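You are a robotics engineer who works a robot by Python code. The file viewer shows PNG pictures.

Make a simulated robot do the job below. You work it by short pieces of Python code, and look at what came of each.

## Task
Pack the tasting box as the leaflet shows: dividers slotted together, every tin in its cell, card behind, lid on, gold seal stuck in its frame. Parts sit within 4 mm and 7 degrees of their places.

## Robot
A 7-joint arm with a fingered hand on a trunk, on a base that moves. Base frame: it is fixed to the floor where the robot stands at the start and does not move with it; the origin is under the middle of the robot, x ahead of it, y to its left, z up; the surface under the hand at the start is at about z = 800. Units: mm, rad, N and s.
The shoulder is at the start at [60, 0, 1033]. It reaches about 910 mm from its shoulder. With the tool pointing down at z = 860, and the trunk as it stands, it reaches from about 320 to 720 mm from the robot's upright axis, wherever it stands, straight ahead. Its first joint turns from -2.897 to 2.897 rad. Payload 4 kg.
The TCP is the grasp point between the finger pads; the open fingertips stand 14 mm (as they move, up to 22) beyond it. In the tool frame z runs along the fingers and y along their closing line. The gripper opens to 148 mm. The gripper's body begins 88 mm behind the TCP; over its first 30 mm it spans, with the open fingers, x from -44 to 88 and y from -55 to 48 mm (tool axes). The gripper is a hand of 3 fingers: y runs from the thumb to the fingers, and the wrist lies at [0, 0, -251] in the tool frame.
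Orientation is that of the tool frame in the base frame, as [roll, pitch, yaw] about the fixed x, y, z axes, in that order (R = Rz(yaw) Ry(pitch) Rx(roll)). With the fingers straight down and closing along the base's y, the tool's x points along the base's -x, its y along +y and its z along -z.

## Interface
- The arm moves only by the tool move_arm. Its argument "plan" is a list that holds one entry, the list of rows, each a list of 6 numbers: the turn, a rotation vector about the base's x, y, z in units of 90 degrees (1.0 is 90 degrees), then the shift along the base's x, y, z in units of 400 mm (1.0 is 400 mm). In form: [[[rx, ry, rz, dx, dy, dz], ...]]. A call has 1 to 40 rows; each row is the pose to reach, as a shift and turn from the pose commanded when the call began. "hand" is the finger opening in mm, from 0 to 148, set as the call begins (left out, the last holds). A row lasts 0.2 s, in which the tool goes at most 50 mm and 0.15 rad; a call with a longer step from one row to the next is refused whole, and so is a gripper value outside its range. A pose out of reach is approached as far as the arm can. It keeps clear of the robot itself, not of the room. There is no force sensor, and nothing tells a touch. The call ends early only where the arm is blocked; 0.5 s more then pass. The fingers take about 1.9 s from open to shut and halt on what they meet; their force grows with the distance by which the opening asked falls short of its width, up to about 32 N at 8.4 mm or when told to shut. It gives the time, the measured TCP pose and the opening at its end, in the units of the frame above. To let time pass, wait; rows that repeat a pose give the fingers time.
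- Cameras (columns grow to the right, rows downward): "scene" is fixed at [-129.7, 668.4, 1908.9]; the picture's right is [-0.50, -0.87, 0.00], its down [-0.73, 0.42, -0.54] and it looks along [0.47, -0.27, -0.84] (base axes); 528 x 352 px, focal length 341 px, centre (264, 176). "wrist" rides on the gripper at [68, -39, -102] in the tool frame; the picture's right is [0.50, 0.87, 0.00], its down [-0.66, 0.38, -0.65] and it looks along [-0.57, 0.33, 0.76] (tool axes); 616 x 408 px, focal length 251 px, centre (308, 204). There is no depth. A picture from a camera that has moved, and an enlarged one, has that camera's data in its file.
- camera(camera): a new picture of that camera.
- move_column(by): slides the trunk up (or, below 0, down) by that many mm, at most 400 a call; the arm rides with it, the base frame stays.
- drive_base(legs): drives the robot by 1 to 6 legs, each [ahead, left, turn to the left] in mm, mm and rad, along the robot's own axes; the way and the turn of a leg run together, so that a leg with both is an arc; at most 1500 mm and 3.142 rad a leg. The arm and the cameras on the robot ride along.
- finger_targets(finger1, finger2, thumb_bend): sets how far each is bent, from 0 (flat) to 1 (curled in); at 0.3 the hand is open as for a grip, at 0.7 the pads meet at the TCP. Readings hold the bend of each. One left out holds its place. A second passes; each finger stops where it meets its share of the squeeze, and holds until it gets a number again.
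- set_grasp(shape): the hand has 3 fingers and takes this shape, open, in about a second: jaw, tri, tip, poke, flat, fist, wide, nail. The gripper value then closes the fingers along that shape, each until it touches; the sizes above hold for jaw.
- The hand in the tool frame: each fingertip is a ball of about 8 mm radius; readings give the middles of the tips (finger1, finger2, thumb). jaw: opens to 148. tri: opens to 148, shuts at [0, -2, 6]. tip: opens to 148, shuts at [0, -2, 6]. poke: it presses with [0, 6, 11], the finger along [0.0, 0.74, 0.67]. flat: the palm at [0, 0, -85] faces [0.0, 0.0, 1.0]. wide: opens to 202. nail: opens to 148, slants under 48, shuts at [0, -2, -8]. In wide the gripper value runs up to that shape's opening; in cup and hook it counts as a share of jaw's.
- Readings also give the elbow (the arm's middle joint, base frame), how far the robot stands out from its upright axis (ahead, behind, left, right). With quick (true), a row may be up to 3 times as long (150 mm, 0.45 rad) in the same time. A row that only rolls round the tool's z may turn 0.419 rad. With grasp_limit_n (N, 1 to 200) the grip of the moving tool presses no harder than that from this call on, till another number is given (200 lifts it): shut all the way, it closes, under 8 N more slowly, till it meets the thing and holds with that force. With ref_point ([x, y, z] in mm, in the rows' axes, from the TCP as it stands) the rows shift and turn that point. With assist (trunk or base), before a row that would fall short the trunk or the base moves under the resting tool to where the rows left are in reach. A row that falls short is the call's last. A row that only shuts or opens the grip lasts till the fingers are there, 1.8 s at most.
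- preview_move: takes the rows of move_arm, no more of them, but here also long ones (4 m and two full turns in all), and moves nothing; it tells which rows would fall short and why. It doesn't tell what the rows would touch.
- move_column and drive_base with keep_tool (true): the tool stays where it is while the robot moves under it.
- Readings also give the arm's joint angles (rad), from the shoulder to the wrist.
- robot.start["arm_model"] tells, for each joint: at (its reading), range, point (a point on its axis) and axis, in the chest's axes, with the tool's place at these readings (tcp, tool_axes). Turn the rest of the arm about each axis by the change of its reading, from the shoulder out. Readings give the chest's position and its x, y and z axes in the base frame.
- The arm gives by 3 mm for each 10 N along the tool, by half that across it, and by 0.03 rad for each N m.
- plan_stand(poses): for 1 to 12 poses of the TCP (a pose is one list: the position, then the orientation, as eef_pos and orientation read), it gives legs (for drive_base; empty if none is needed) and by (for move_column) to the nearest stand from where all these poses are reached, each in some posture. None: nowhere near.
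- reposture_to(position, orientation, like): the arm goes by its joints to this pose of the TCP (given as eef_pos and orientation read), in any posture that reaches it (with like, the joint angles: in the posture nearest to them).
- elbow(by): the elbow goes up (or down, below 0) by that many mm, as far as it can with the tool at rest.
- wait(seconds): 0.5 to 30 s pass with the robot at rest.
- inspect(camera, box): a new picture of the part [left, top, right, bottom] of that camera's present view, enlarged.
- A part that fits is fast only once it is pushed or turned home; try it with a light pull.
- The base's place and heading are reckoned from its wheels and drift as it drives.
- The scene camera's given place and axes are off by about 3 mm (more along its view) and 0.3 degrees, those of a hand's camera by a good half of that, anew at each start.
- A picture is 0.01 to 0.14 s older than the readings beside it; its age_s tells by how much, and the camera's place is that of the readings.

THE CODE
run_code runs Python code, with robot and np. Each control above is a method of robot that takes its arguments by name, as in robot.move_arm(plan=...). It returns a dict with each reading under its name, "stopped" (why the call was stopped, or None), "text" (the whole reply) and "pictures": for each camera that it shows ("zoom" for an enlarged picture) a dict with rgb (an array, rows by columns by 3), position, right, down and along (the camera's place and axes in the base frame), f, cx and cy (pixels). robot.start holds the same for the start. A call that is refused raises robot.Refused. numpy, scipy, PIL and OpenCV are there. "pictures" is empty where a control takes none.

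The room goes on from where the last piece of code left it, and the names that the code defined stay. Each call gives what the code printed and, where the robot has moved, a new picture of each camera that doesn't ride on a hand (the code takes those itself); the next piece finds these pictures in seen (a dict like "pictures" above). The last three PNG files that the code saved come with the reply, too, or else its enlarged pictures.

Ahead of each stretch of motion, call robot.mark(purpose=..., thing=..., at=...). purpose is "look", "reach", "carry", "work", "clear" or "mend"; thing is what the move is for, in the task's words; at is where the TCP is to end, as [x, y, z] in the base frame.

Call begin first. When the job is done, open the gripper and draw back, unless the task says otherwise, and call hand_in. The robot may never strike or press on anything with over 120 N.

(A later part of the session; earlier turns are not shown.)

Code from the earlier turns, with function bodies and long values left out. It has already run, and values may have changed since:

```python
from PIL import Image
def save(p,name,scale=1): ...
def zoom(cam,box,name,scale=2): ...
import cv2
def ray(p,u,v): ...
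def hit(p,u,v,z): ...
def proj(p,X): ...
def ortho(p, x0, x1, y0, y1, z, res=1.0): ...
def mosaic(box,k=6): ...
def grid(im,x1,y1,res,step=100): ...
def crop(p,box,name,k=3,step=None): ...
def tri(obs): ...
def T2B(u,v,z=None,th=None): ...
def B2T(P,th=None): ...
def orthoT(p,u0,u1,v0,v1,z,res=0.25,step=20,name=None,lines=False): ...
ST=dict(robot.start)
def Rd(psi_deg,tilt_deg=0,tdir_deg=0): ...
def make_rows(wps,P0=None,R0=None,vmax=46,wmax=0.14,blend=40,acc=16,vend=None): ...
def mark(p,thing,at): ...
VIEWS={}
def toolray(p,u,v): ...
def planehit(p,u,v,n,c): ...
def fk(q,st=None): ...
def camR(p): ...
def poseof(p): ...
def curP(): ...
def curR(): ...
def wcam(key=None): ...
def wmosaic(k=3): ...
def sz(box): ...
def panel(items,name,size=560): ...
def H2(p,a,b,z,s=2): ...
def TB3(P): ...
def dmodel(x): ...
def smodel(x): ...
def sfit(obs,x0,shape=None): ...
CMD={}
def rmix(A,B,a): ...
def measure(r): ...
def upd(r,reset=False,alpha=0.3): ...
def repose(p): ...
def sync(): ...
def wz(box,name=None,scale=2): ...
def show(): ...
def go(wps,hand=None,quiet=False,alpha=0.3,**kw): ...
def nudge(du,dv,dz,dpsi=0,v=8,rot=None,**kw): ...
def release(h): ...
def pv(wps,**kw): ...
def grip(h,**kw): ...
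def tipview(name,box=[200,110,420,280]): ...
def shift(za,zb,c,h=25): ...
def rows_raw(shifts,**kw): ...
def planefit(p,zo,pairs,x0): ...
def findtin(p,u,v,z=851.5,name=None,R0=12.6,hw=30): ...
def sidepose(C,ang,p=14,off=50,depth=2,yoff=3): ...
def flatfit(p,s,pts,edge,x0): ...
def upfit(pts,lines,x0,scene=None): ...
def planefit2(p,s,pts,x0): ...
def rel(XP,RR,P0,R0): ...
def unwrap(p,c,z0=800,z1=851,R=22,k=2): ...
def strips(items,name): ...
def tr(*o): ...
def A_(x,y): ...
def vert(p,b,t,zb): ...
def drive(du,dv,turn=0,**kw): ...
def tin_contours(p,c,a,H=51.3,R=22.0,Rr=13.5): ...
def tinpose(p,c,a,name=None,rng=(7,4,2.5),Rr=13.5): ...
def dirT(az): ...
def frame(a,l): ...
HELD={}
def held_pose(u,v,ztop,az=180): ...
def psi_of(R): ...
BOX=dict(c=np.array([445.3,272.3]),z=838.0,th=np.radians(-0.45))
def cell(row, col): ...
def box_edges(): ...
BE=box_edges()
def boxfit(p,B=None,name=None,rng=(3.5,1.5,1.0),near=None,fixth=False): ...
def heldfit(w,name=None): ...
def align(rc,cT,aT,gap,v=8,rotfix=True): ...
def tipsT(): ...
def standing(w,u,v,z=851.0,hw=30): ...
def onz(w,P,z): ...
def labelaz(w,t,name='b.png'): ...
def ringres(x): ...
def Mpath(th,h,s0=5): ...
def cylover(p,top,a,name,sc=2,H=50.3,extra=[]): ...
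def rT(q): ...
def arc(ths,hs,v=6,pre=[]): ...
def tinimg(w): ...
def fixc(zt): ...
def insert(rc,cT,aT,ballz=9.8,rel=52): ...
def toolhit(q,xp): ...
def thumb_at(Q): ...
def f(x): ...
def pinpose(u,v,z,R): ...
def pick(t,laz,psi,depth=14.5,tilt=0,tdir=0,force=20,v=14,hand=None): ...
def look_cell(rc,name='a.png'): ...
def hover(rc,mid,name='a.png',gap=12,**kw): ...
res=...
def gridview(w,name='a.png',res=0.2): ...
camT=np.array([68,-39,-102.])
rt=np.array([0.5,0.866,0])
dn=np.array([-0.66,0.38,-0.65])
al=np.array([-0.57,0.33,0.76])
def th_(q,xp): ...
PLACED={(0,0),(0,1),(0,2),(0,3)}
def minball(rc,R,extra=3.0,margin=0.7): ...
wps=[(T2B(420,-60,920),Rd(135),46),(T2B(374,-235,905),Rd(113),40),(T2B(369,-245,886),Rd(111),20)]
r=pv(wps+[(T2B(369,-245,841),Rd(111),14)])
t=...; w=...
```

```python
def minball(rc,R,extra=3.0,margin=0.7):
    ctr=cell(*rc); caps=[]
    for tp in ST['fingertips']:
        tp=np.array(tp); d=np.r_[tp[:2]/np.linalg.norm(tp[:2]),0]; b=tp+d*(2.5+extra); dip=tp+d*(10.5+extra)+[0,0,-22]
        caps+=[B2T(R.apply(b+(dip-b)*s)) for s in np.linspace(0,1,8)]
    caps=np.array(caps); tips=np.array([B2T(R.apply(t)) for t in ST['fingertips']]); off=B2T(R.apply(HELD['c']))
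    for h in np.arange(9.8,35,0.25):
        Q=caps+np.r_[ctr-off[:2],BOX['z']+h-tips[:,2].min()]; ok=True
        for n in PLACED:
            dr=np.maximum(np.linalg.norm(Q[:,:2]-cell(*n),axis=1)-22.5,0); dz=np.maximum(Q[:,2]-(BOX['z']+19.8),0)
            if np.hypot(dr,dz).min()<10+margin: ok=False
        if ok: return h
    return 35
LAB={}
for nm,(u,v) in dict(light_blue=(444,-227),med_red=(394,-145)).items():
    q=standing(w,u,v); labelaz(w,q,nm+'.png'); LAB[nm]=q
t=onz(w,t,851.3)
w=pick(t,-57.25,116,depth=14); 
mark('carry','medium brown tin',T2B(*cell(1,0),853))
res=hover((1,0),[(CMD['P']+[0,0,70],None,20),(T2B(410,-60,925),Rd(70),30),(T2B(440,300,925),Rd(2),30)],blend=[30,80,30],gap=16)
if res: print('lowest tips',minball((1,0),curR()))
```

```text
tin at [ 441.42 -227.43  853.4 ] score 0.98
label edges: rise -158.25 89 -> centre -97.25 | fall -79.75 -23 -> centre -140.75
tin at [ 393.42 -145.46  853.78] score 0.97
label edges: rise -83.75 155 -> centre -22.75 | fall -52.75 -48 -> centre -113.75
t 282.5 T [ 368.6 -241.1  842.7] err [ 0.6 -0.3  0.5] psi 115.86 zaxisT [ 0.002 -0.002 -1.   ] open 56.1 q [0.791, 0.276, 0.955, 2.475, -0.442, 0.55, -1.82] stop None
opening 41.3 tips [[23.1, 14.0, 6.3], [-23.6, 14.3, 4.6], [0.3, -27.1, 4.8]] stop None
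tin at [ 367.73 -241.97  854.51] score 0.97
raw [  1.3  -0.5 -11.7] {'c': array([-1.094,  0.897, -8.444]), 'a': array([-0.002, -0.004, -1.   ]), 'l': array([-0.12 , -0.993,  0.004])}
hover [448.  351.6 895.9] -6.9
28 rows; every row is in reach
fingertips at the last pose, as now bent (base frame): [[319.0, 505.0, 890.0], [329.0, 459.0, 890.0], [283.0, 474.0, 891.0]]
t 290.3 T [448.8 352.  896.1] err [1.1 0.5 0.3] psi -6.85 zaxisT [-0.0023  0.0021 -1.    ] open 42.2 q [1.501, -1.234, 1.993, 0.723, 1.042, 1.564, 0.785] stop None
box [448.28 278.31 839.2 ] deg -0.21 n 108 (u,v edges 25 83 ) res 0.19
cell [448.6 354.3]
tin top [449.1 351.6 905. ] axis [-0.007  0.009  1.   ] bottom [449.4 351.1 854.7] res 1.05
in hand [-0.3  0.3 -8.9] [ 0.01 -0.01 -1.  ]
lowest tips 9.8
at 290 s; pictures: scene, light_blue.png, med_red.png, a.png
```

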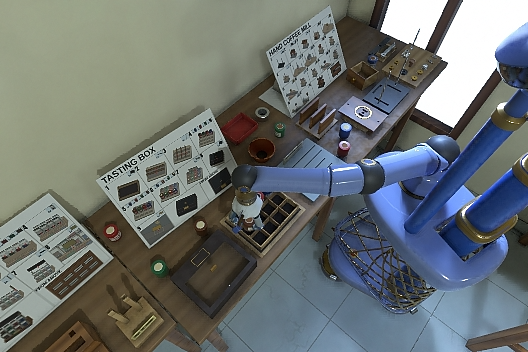

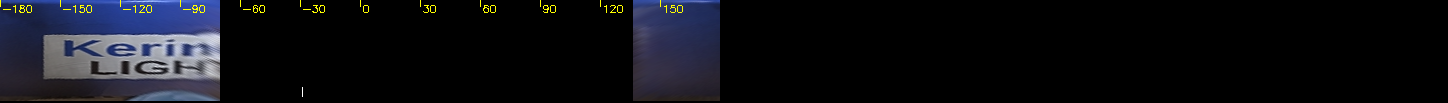

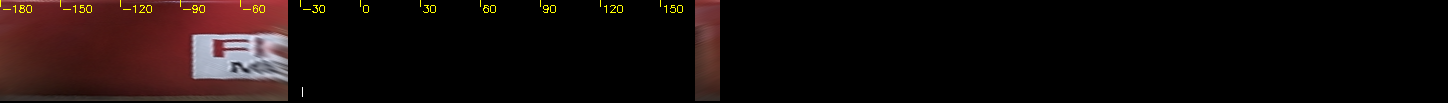

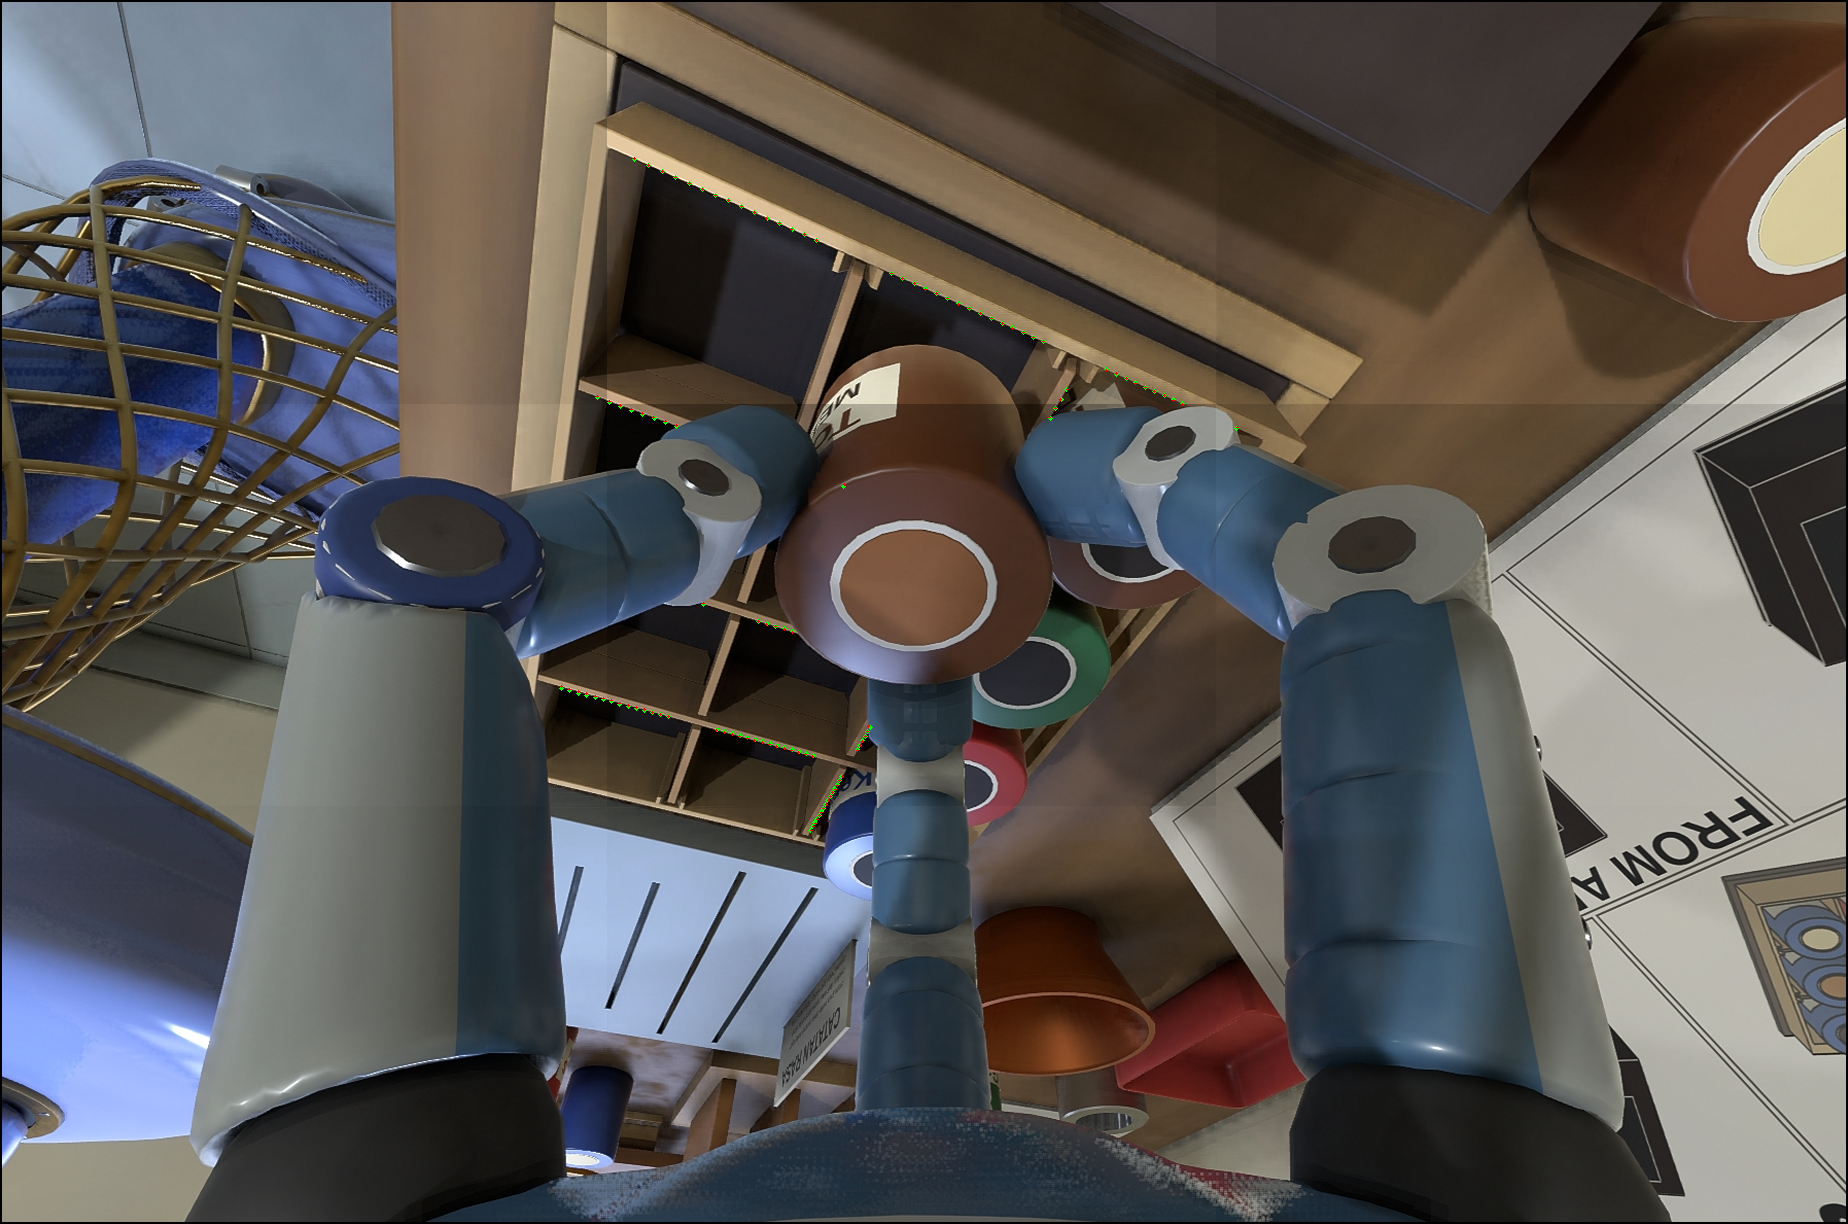

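```python
def heldfit(w,name=None):
    g=B2T(curP()+curR().apply(HELD['c'])); g=standing(w,*g); g=onz(w,g,g[2]-0.8)
    c,a=tinpose(w,TB3(g),curR().apply(HELD['a']),name,rng=(3,2))
    HELD.update(c=curR().inv().apply(c-curP()),a=curR().inv().apply(a)); cT,aT=B2T(c),B2T(a)
    print('tin top',cT.round(1),'axis',aT.round(3),'bottom',(cT-aT*50).round(1),'res',round(tinpose.res,2)); return cT,aT
w=VIEWS['last']; res=heldfit(w); print(HELD,ST['fingertips'],B2T(np.array(ST['elbow']))); gridview(w)
p=wz([230,100,380,240]); cylover(p,*res,'b.png',H=50)
```

```text
tin at [446.54 352.95 903.84] score 0.96
tin top [446.6 352.7 903.5] axis [-0.009  0.004  1.   ] bottom [447.1 352.5 853.5] res 0.29
{'c': array([ 0.45170814, -2.32390349, -7.3601519 ]), 'a': array([ 0.00509774, -0.01243936, -0.99990963]), 'l': array([-0.1198536 , -0.99278399,  0.00388219])} [[22.0, 12.4, 5.9], [-24.1, 12.1, 4.8], [0.0, -28.0, 5.1]] [ 215.76517241  127.50011913 1128.7       ]
at 290 s; pictures: a.png, b.png
```

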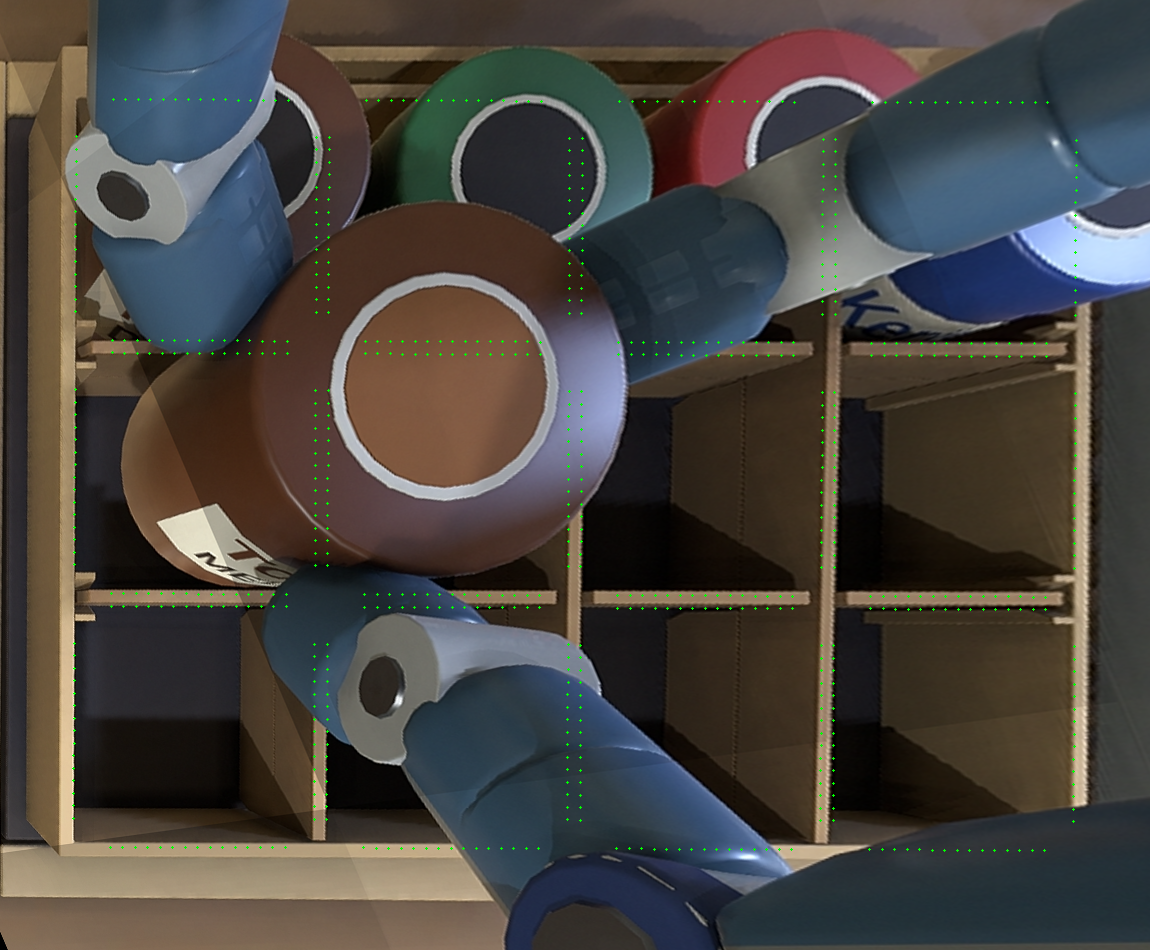

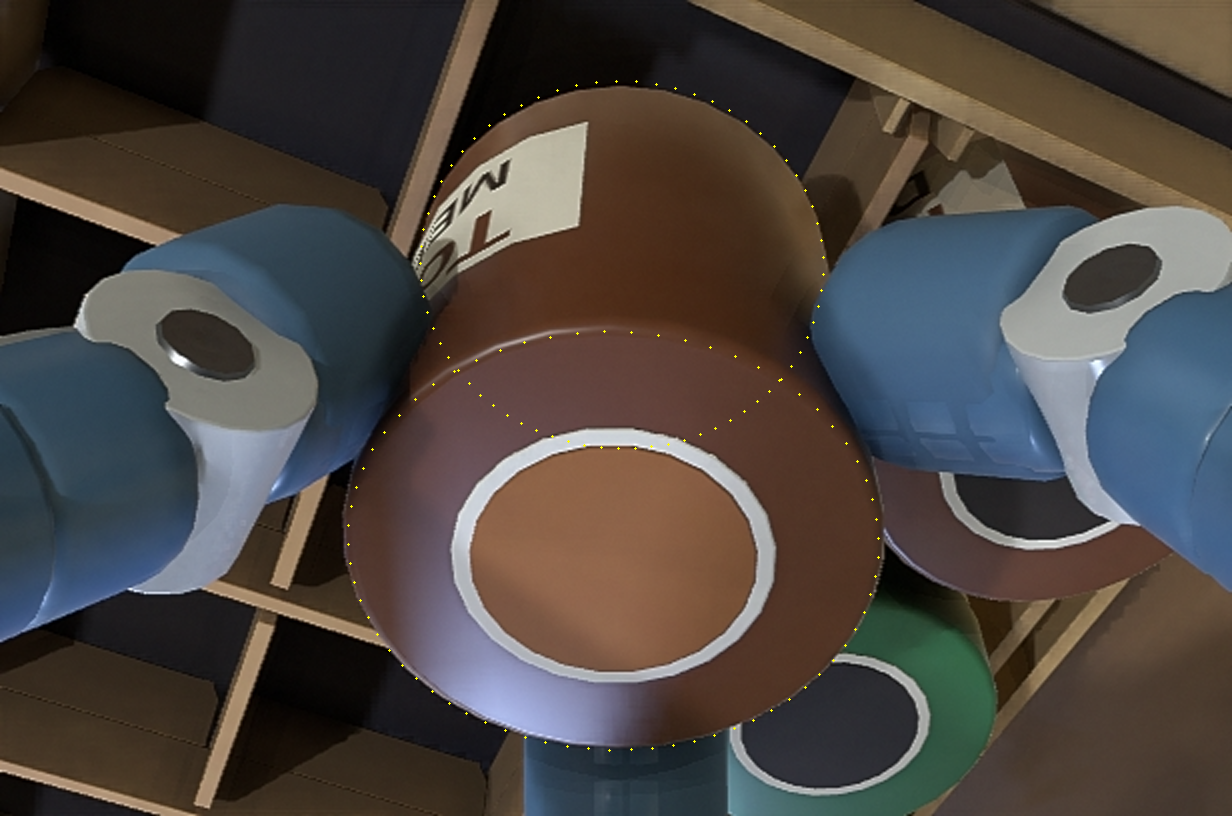

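```python
BOX['c']=BOX['c']+[0.3,0]
insert((1,0),*res,ballz=max(9.8,minball((1,0),curR())),rel=51)
w=wz([150,60,470,290],'a.png',1); print(standing(w,*cell(1,0),857),cell(1,0)); PLACED.add((1,0))
```

```text
descend 31.7 bottom above floor 4.7
t 292.0 T [450.9 353.8 854.3] err [ 0.5  0.7 -0.6] psi -6.87 zaxisT [-0.0029  0.0015 -1.    ] open 42.4 q [1.492, -1.286, 2.009, 0.759, 1.065, 1.494, 0.764] stop None
tin at [448.36 355.   858.93] score 0.97
[448.35575044 355.0000563  858.93086582] [448.85024516 354.28199965]
at 293 s; pictures: scene, a.png
```

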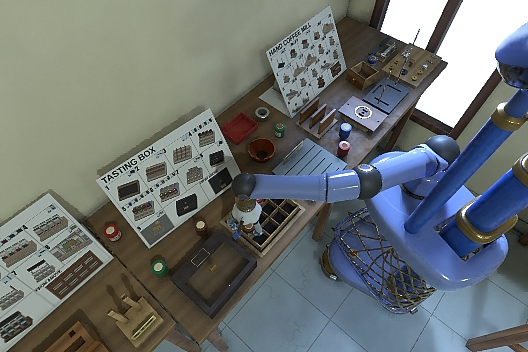

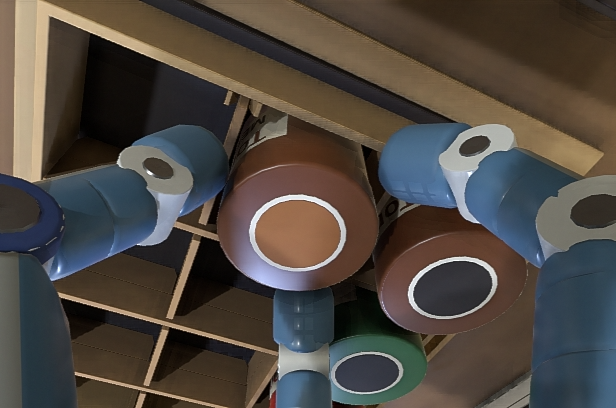

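```python
def leave(thing,d=(0,-20),psi=None,z=915):
    c=B2T(CMD['P']); tgt=T2B(c[0]+d[0],c[1]+d[1],z); mark('clear',thing,tgt)
    go([(CMD['P']+[0,0,24],None,18),(tgt,None if psi is None else Rd(psi),30)],blend=14,vend=20,quiet=True)
def reach(thing,uv,psi,mid,tilt=0,tdir=0,zh=887,hand=58,blend=None):
    wps=mid+[(T2B(uv[0],uv[1],zh),Rd(psi,tilt,tdir),22)]
    r=pv(wps+[(T2B(uv[0],uv[1],841),Rd(psi,tilt,tdir),14)])
    if 'every row' not in r['text']: return None,None
    mark('reach',thing,T2B(uv[0],uv[1],841)); go(wps,hand=hand,blend=blend or [80]*(len(mid)-1)+[25]); print('elbow',B2T(np.array(ST['elbow'])).round())
    w=wmosaic(); save(w,'a.png',1); t=standing(w,*uv,hw=40); labelaz(w,t); return w,onz(w,t,t[2]-1.2)
leave('medium brown tin',(12,-22))
w,t=reach('medium green tin',(648,-54),3,[(T2B(635,-25,915),Rd(2),46)])
```

```text
16 rows; every row is in reach
fingertips at the last pose, as now bent (base frame): [[634.0, 194.0, 836.0], [656.0, 140.0, 836.0], [599.0, 148.0, 835.0]]
t 297.6 T [648.1 -53.1 886.7] err [ 0.1  1.2 -0.3] psi 2.65 zaxisT [-3.4e-03  4.0e-04 -1.0e+00] open 58.5 q [2.03, -1.047, 2.021, 1.274, 0.923, 1.36, -0.34] stop None
elbow [ 334.   14. 1186.]
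tin at [648.33 -51.91 852.58] score 0.97
label edges: rise 59.25 12 -> centre 120.25 | fall 139.25 -88 -> centre 78.25
at 298 s; pictures: scene, a.png, b.png
```

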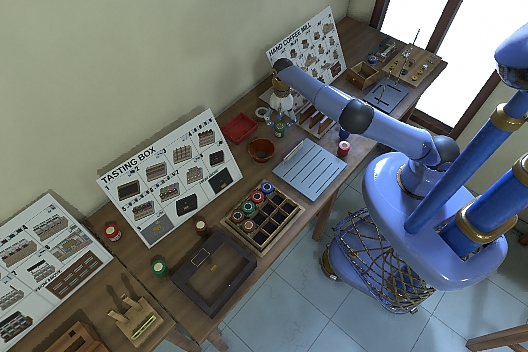

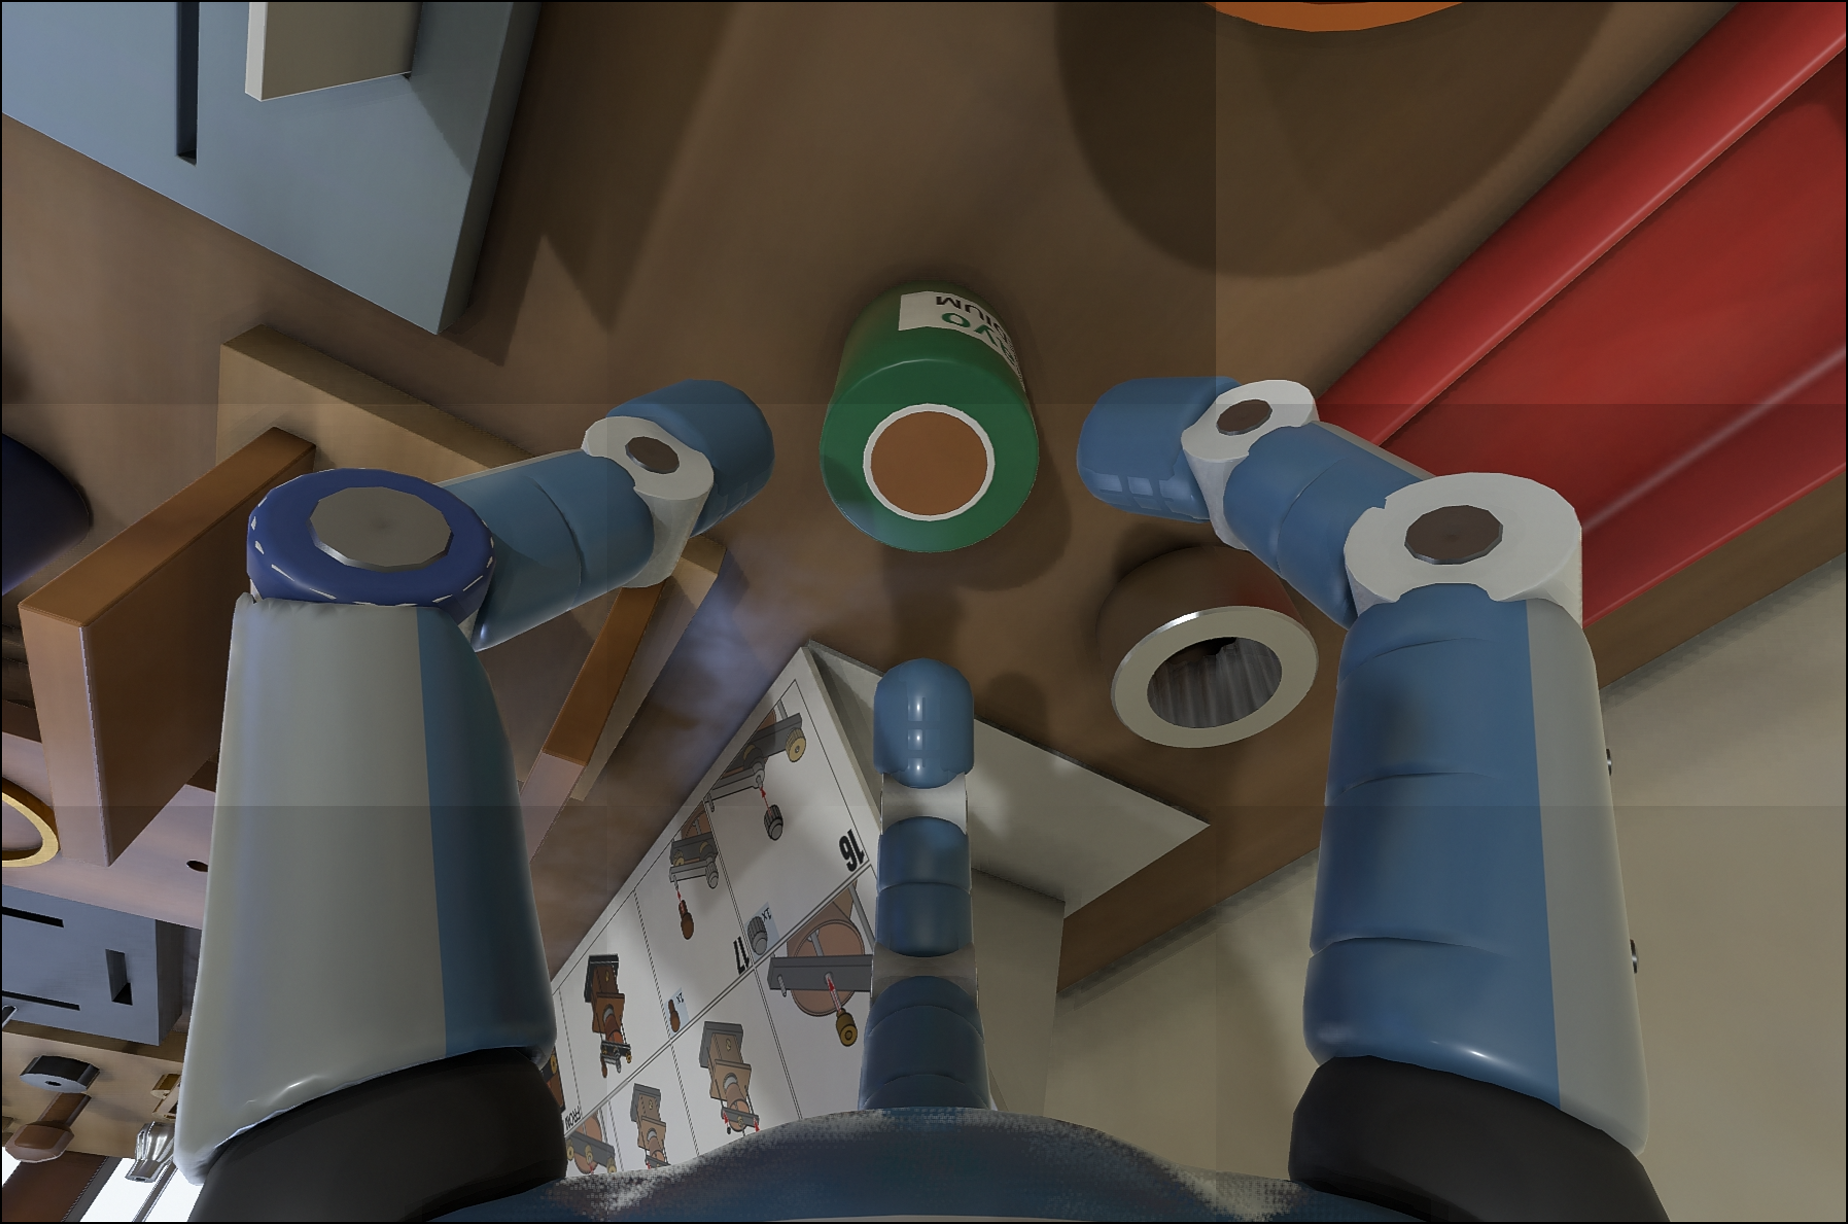

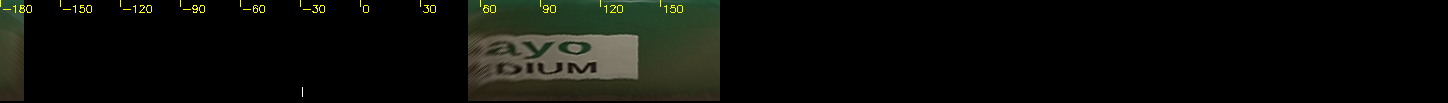

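```python
w=pick(t,78.25,3.25,depth=14)
mark('carry','medium green tin',T2B(*cell(1,1),856)); BOX.update(c=np.array([447.5,276.0]),z=838.5)
res=hover((1,1),[(CMD['P']+[0,0,80],None,20),(T2B(545,130,928),Rd(55),30),(T2B(456,288,922),Rd(100),28)],blend=[35,80,20],gap=21)
if res: print('lowest tips',minball((1,1),curR()),ST['fingertips'])
```

```text
t 298.7 T [649.1 -54.3 841.7] err [ 0.5 -1.  -0.8] psi 3.17 zaxisT [-0.0054 -0.003  -1.    ] open 58.5 q [2.035, -1.105, 2.059, 1.309, 0.967, 1.283, -0.375] stop None
opening 42.3 tips [[23.2, 13.3, 4.5], [-24.0, 14.4, 5.2], [0.2, -25.5, 5.1]] stop None
tin at [649.58 -52.84 852.82] score 0.96
raw [  1.3   0.5 -11. ] {'c': array([ 0.29 ,  1.119, -9.528]), 'a': array([-0.003, -0.005, -1.   ]), 'l': array([ 0.966,  0.258, -0.004])}
hover [448.2 300.3 900. ] 104.9
22 rows; every row is in reach
fingertips at the last pose, as now bent (base frame): [[298.0, 429.0, 895.0], [338.0, 456.0, 895.0], [340.0, 409.0, 895.0]]
t 305.1 T [448.5 301.  900.6] err [0.4 0.9 0.8] psi 104.81 zaxisT [ 1.7e-03  2.0e-04 -1.0e+00] open 42.2 q [1.44, -1.033, 2.18, 1.08, 0.799, 1.377, -1.285] stop None
box [446.52 275.79 838.2 ] deg -0.87 n 132 (u,v edges 60 72 ) res 0.42
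cell [446.9 301.1]
tin at [447.38 301.24 911.49] score 0.97
tin top [447.4 301.3 911.4] axis [-0.002  0.002  1.   ] bottom [447.5 301.2 861.4] res 0.23
in hand [  0.9   0.6 -10.8] [-0.001  0.002 -1.   ]
lowest tips 9.8 [[23.2, 13.3, 4.5], [-23.3, 12.6, 4.5], [0.2, -25.5, 5.1]]
at 305 s; pictures: scene, a.png
```

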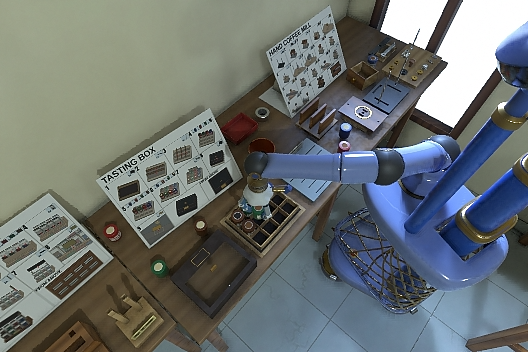

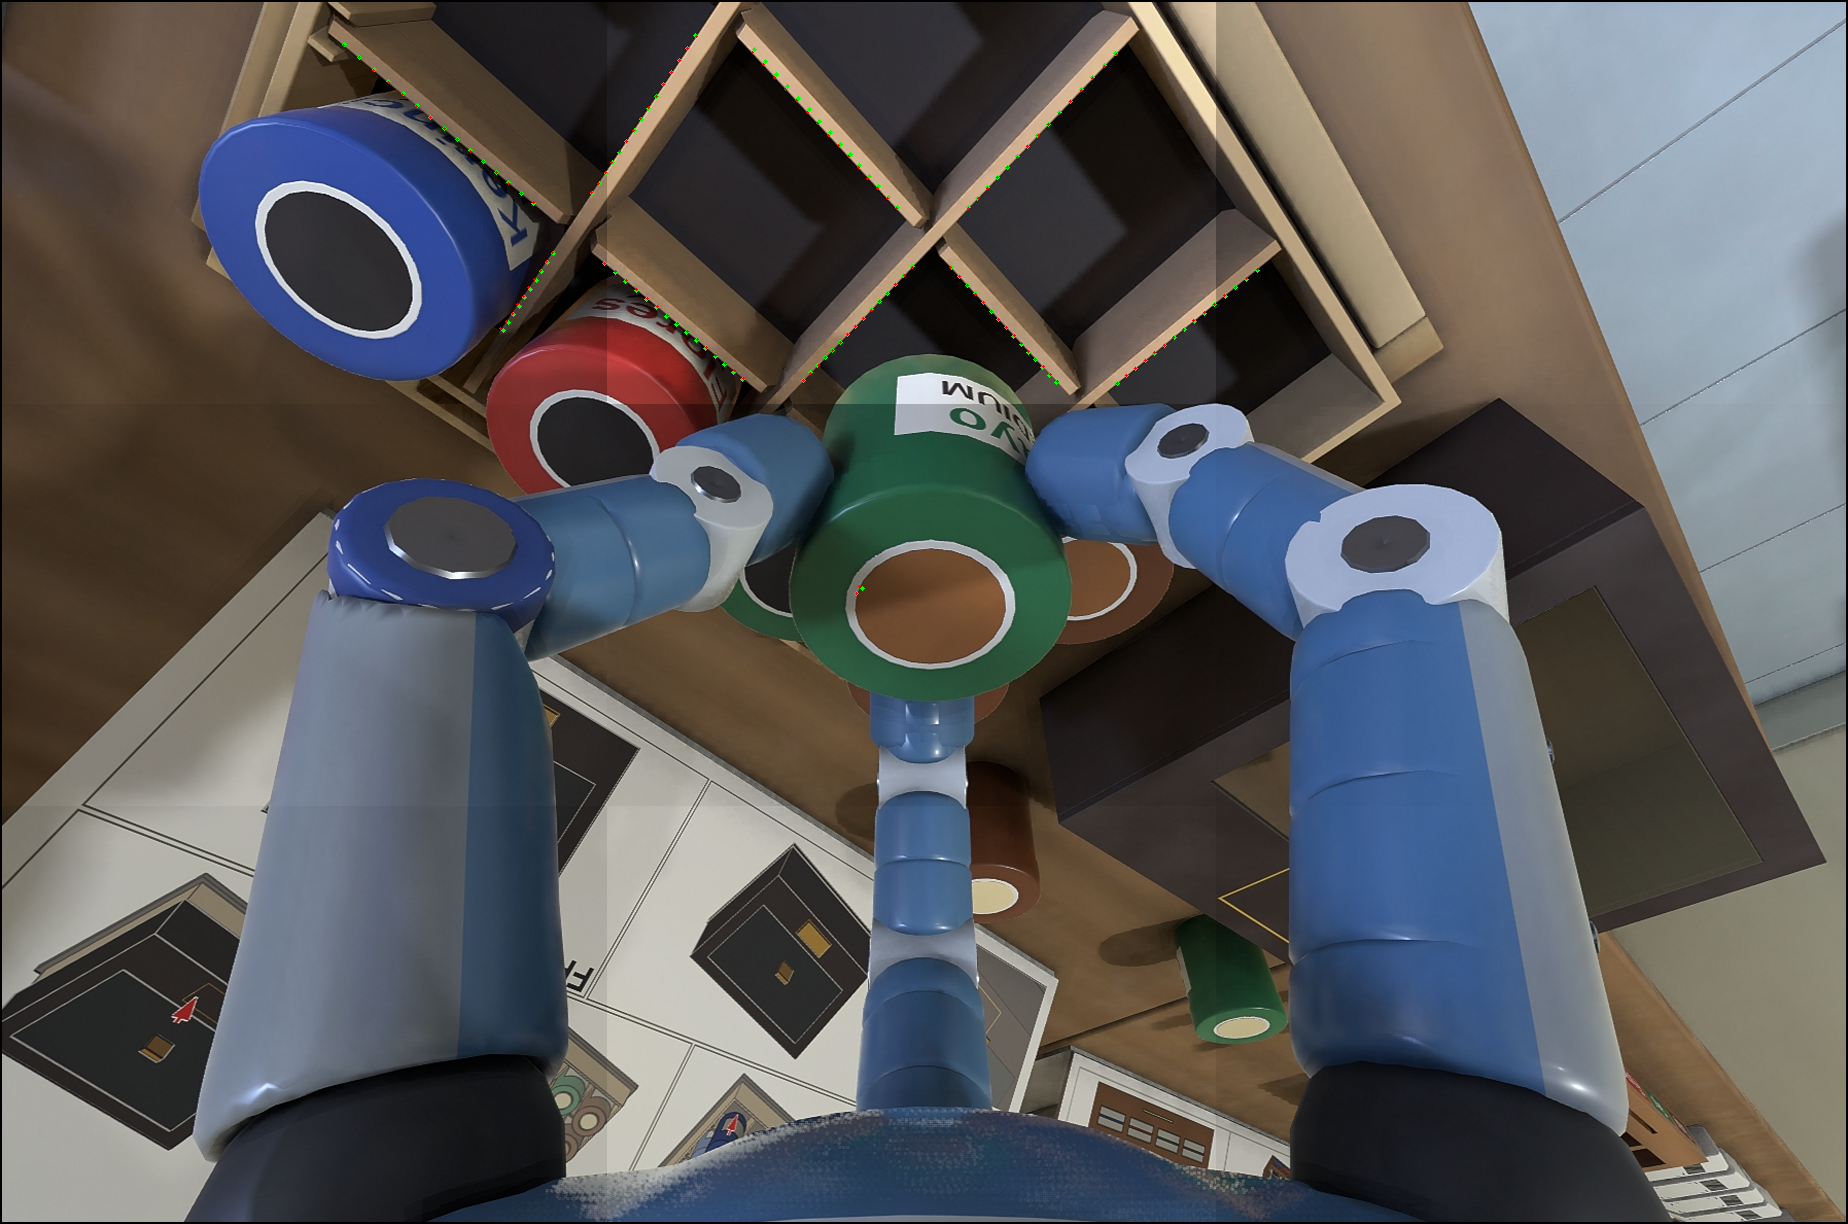

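```python
def put(rc,res,rel=49,extra=4.5):
    h=minball(rc,curR(),extra=extra); print('tips over rim',h); insert(rc,*res,ballz=h,rel=rel)
    w=wz([150,60,470,290],'c.png',1); q=standing(w,*cell(*rc),857.5); ok=abs(q[2]-(BOX['z']+20.3))<2.5 and np.linalg.norm(q[:2]-cell(*rc))<4.5; print('seated' if ok else 'CHECK',(q[:2]-cell(*rc)).round(1)); PLACED.add(rc); return ok
if put((1,1),res):
    leave('medium green tin',(-5,-22),psi=106)
    w,t=reach('medium red tin',(395,-144),142,[(T2B(402,-95,915),Rd(138),46)])
```

```text
tips over rim 9.8
descend 29.1 bottom above floor 6.3
t 307.0 T [446.4 300.6 852.7] err [-1.9  0.3  0.1] psi 104.79 zaxisT [ 1.e-03 -2.e-04 -1.e+00] open 42.2 q [1.429, -1.086, 2.206, 1.141, 0.836, 1.283, -1.314] stop None
tin at [445.22 300.5  858.49] score 0.97
seated [-1.7 -0.6]
16 rows; every row is in reach
fingertips at the last pose, as now bent (base frame): [[397.0, -29.0, 836.0], [415.0, 24.0, 835.0], [452.0, -18.0, 835.0]]
t 312.4 T [ 393.4 -144.4  886.7] err [-2.1 -0.5 -0.4] psi 142.24 zaxisT [ 0.0024  0.0059 -1.    ] open 59.2 q [1.566, -0.223, 1.913, 2.375, 0.333, 0.717, -2.709] stop None
elbow [ 157. -104. 1358.]
tin at [ 394.39 -145.68  852.83] score 0.98
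label edges: rise -83.75 152 -> centre -22.75 | fall -51.75 -53 -> centre -112.75
at 312 s; pictures: scene, c.png, a.png, b.png
```

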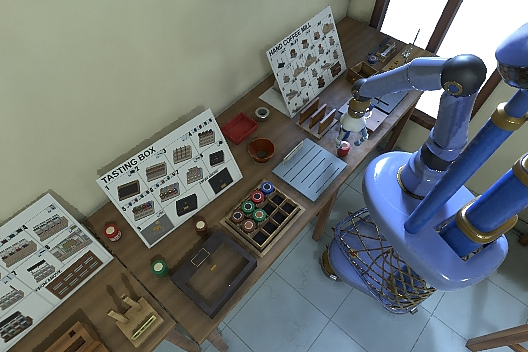

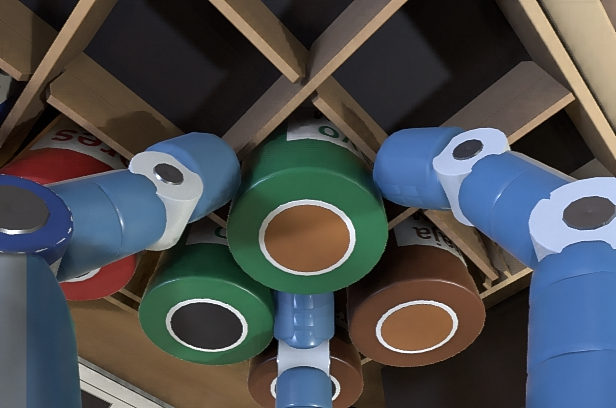

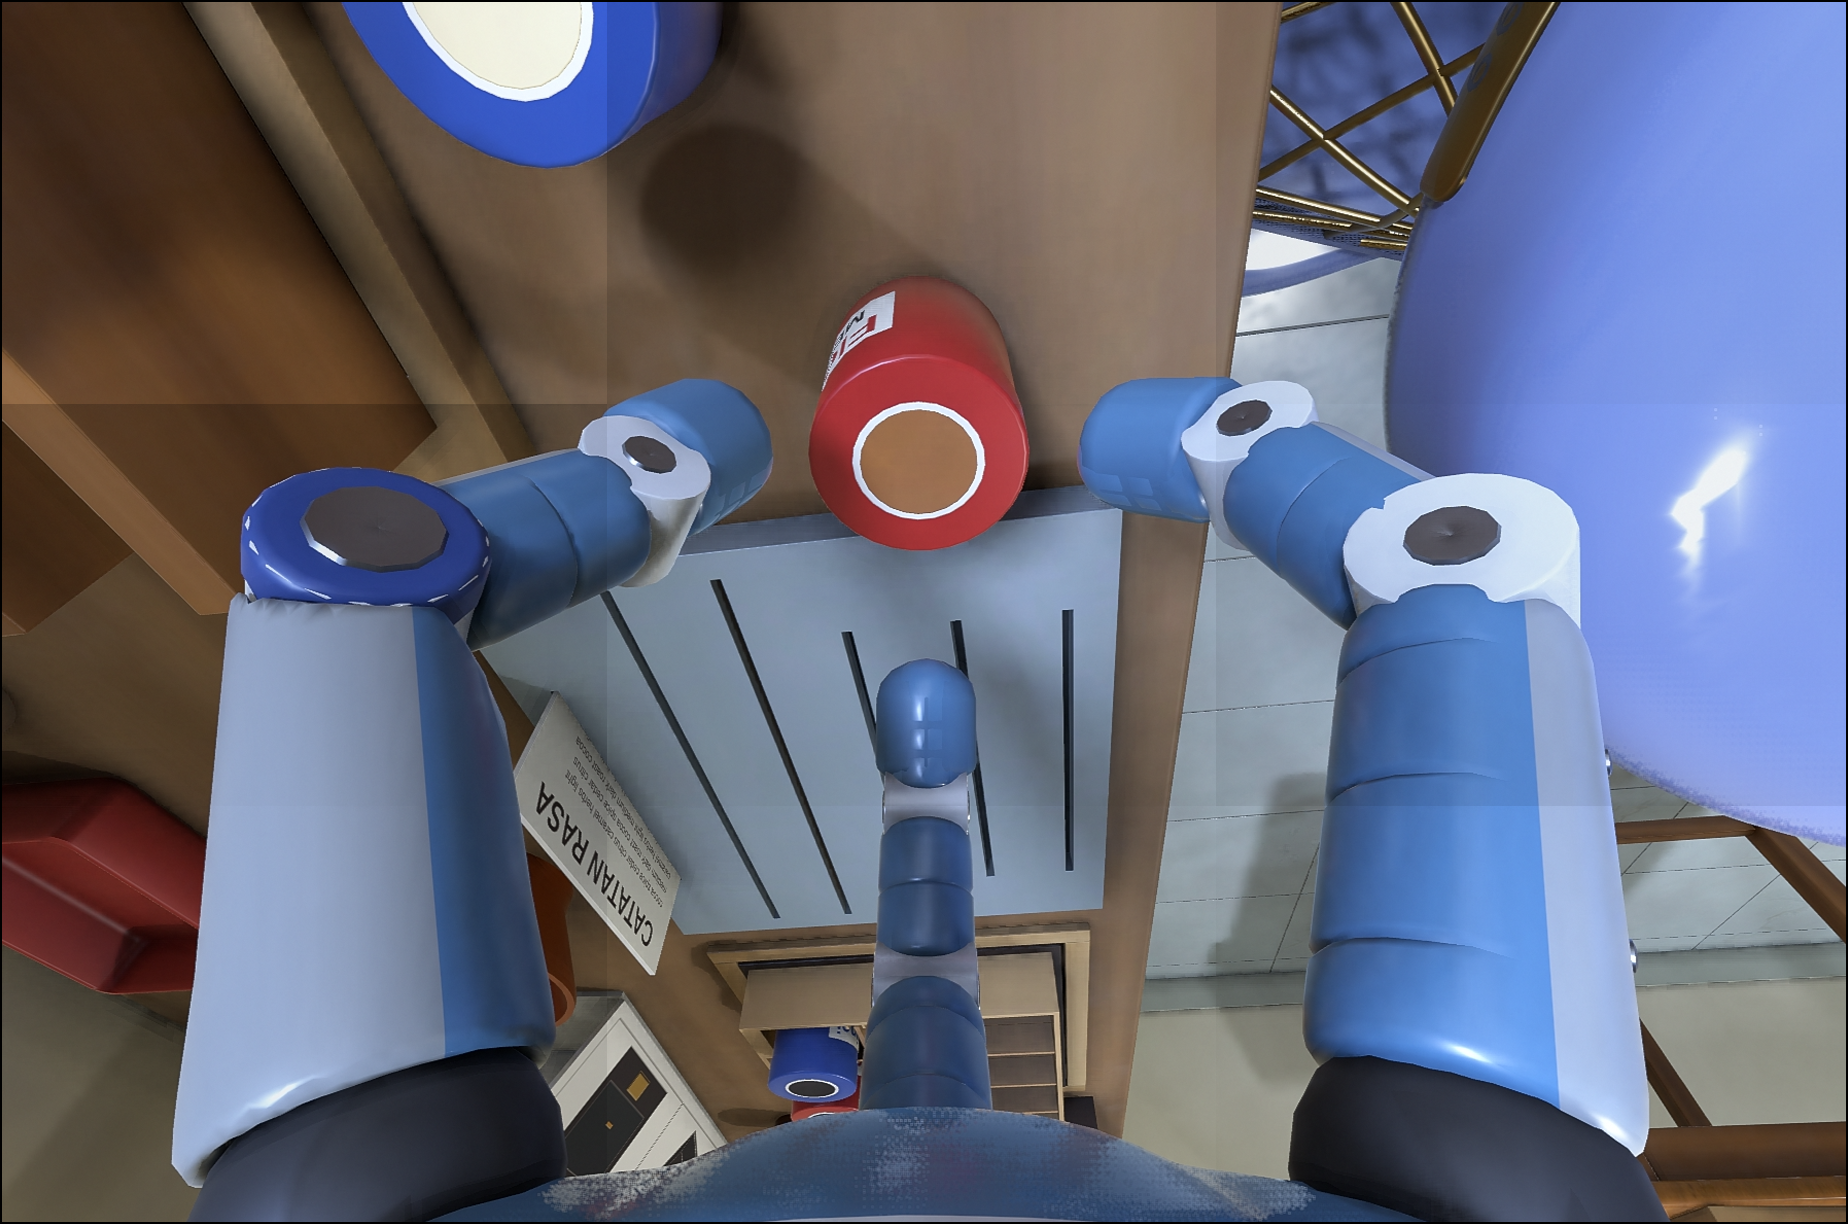

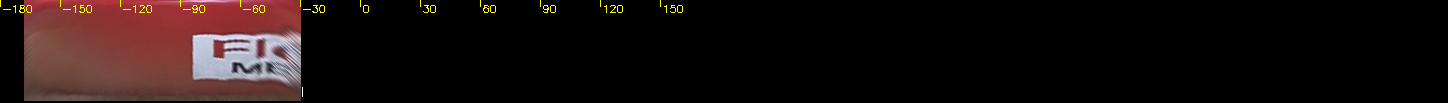

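```python
w=pick(t,-22.75,142.2,depth=14.5)
mark('carry','medium red tin',T2B(*cell(1,2),855)); BOX.update(c=np.array([448.0,277.0]),z=838.5,th=np.radians(-0.35))
res=hover((1,2),[(CMD['P']+[0,0,72],None,18),(T2B(440,20,925),Rd(80),26),(T2B(447,236,922),Rd(-8),28)],blend=[35,80,20],gap=21)
if res: print(ST['fingertips'])
```

```text
t 313.6 T [ 395.6 -144.4  842.4] err [ 0.  -0.1  0.4] psi 142.09 zaxisT [ 0.0016  0.0061 -1.    ] open 59.2 q [1.792, -0.365, 2.128, 2.405, 0.562, 0.613, -2.916] stop None
opening 42.7 tips [[24.0, 14.4, 5.7], [-23.8, 14.2, 5.2], [0.7, -27.7, 5.0]] stop None
tin at [ 394.86 -146.01  853.72] score 0.97
raw [  1.8  -0.1 -11.9] {'c': array([ 0.308,  0.776, -9.811]), 'a': array([-0.005,  0.001, -1.   ]), 'l': array([-0.261, -0.965,  0.   ])}
hover [447.  251.5 899.7] -15.1
28 rows; every row is in reach
fingertips at the last pose, as now bent (base frame): [[354.0, 409.0, 895.0], [358.0, 361.0, 895.0], [315.0, 382.0, 895.0]]
t 321.0 T [447.4 250.6 899.9] err [ 0.5 -1.2  0.3] psi -15.11 zaxisT [-8.0e-04 -8.7e-03 -1.0e+00] open 43.0 q [1.276, -1.14, 1.798, 1.332, 1.091, 1.473, 0.543] stop None
box [449.11 278.34 837.56] deg -0.72 n 46 (u,v edges 13 33 ) res 0.21
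cell [448.8 253. ]
tin at [448.8  253.41 908.  ] score 0.96
tin top [448.9 253.1 907.6] axis [0.011 0.017 1.   ] bottom [448.4 252.3 857.6] res 0.32
in hand [ 2.8  0.8 -7.7] [ 0.011  0.007 -1.   ]
[[25.3, 14.2, 5.2], [-21.3, 13.4, 4.7], [0.0, -25.2, 3.7]]
at 321 s; pictures: scene, a.png
```

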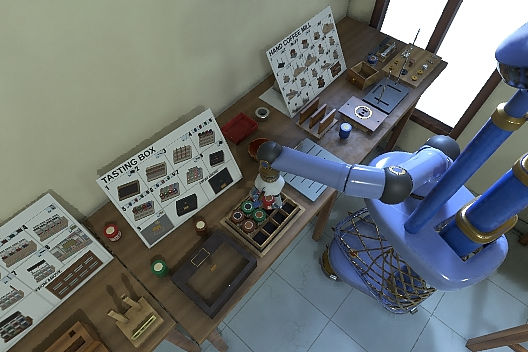

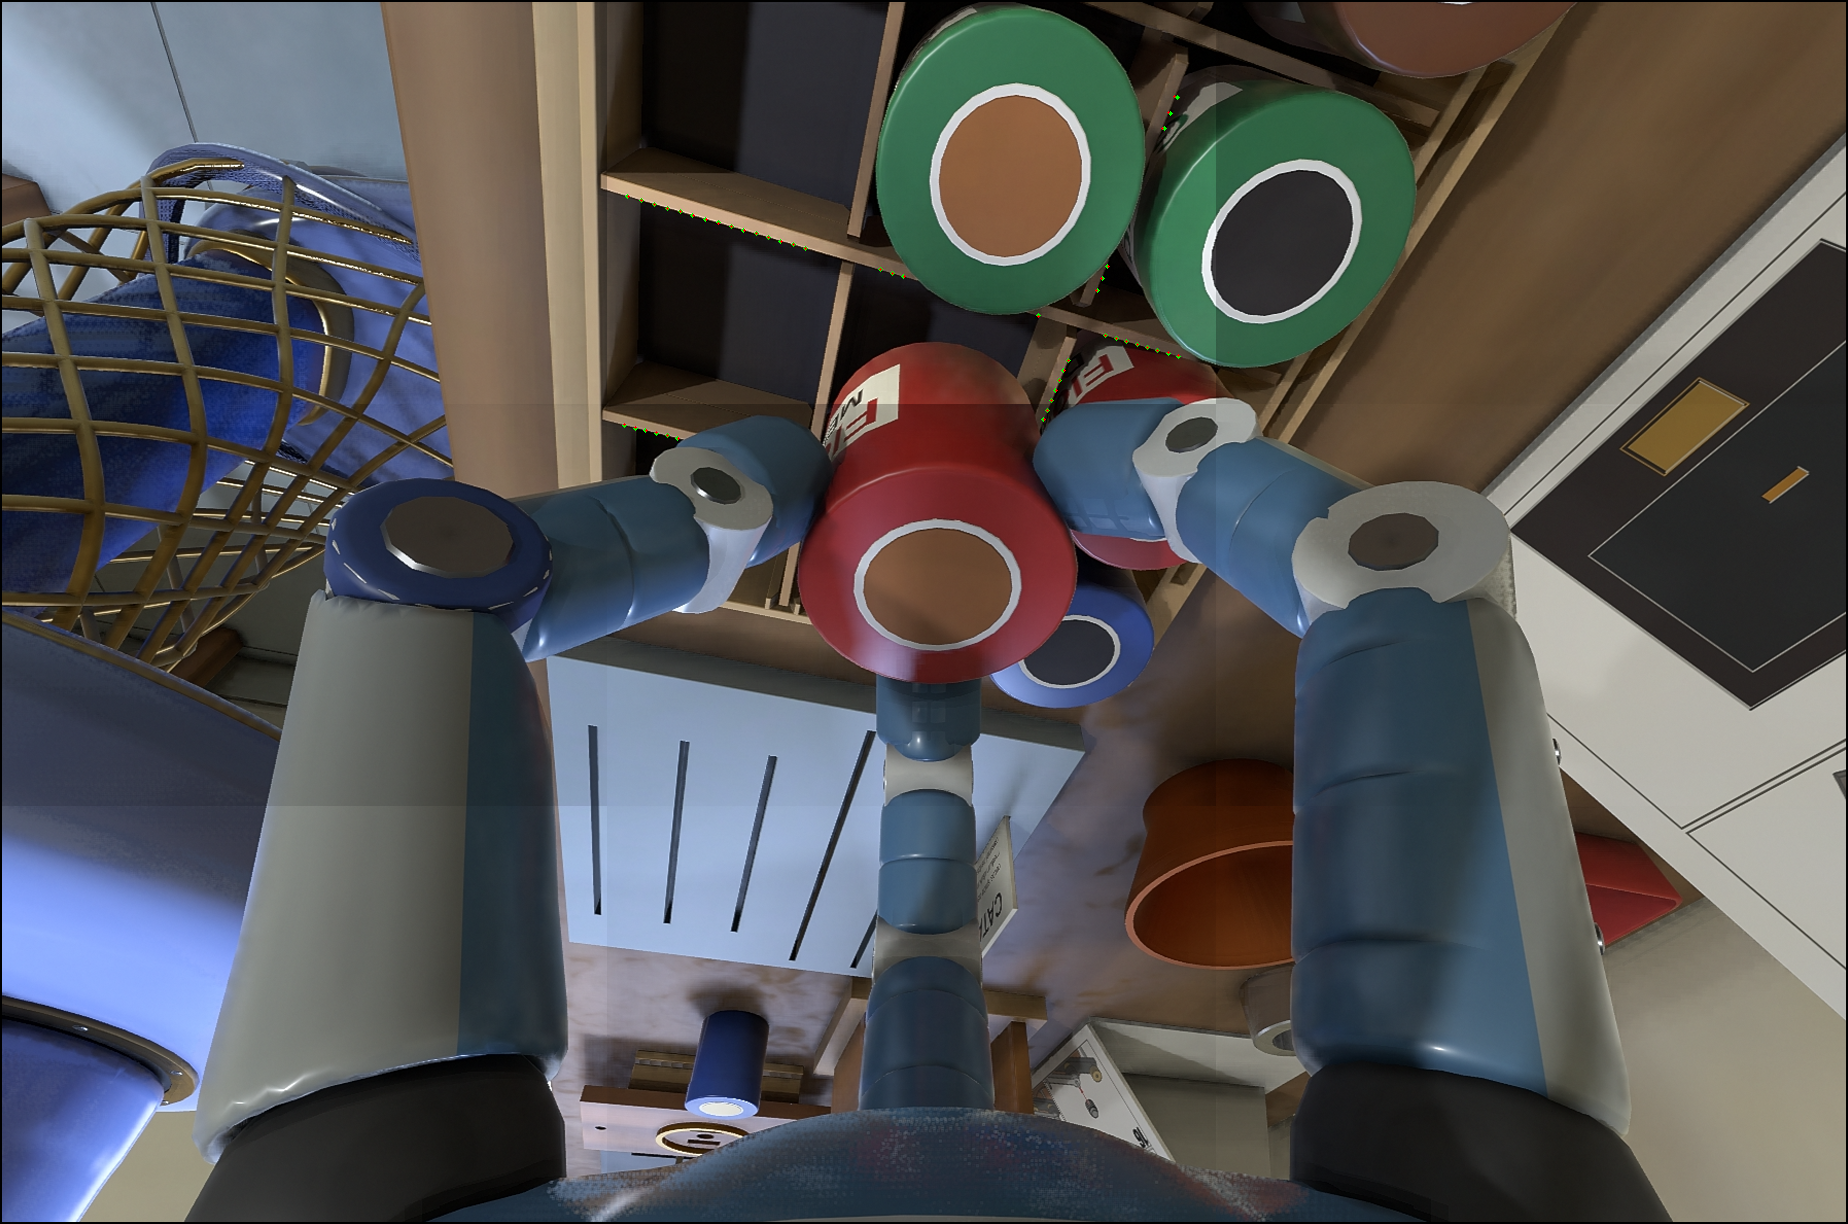

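```python
gridview(VIEWS['last'])
for rc in ((1,1),(0,1)): print(standing(VIEWS['last'],*cell(*rc),858)[:2]-cell(*rc))
```

```text
tin at [448.28 303.1  858.21] score 0.97
[-1.14246504 -0.56351397]
tin at [497.91 305.58 858.37] score 0.97
[-2.15855217  2.55488945]
at 321 s; pictures: a.png
```

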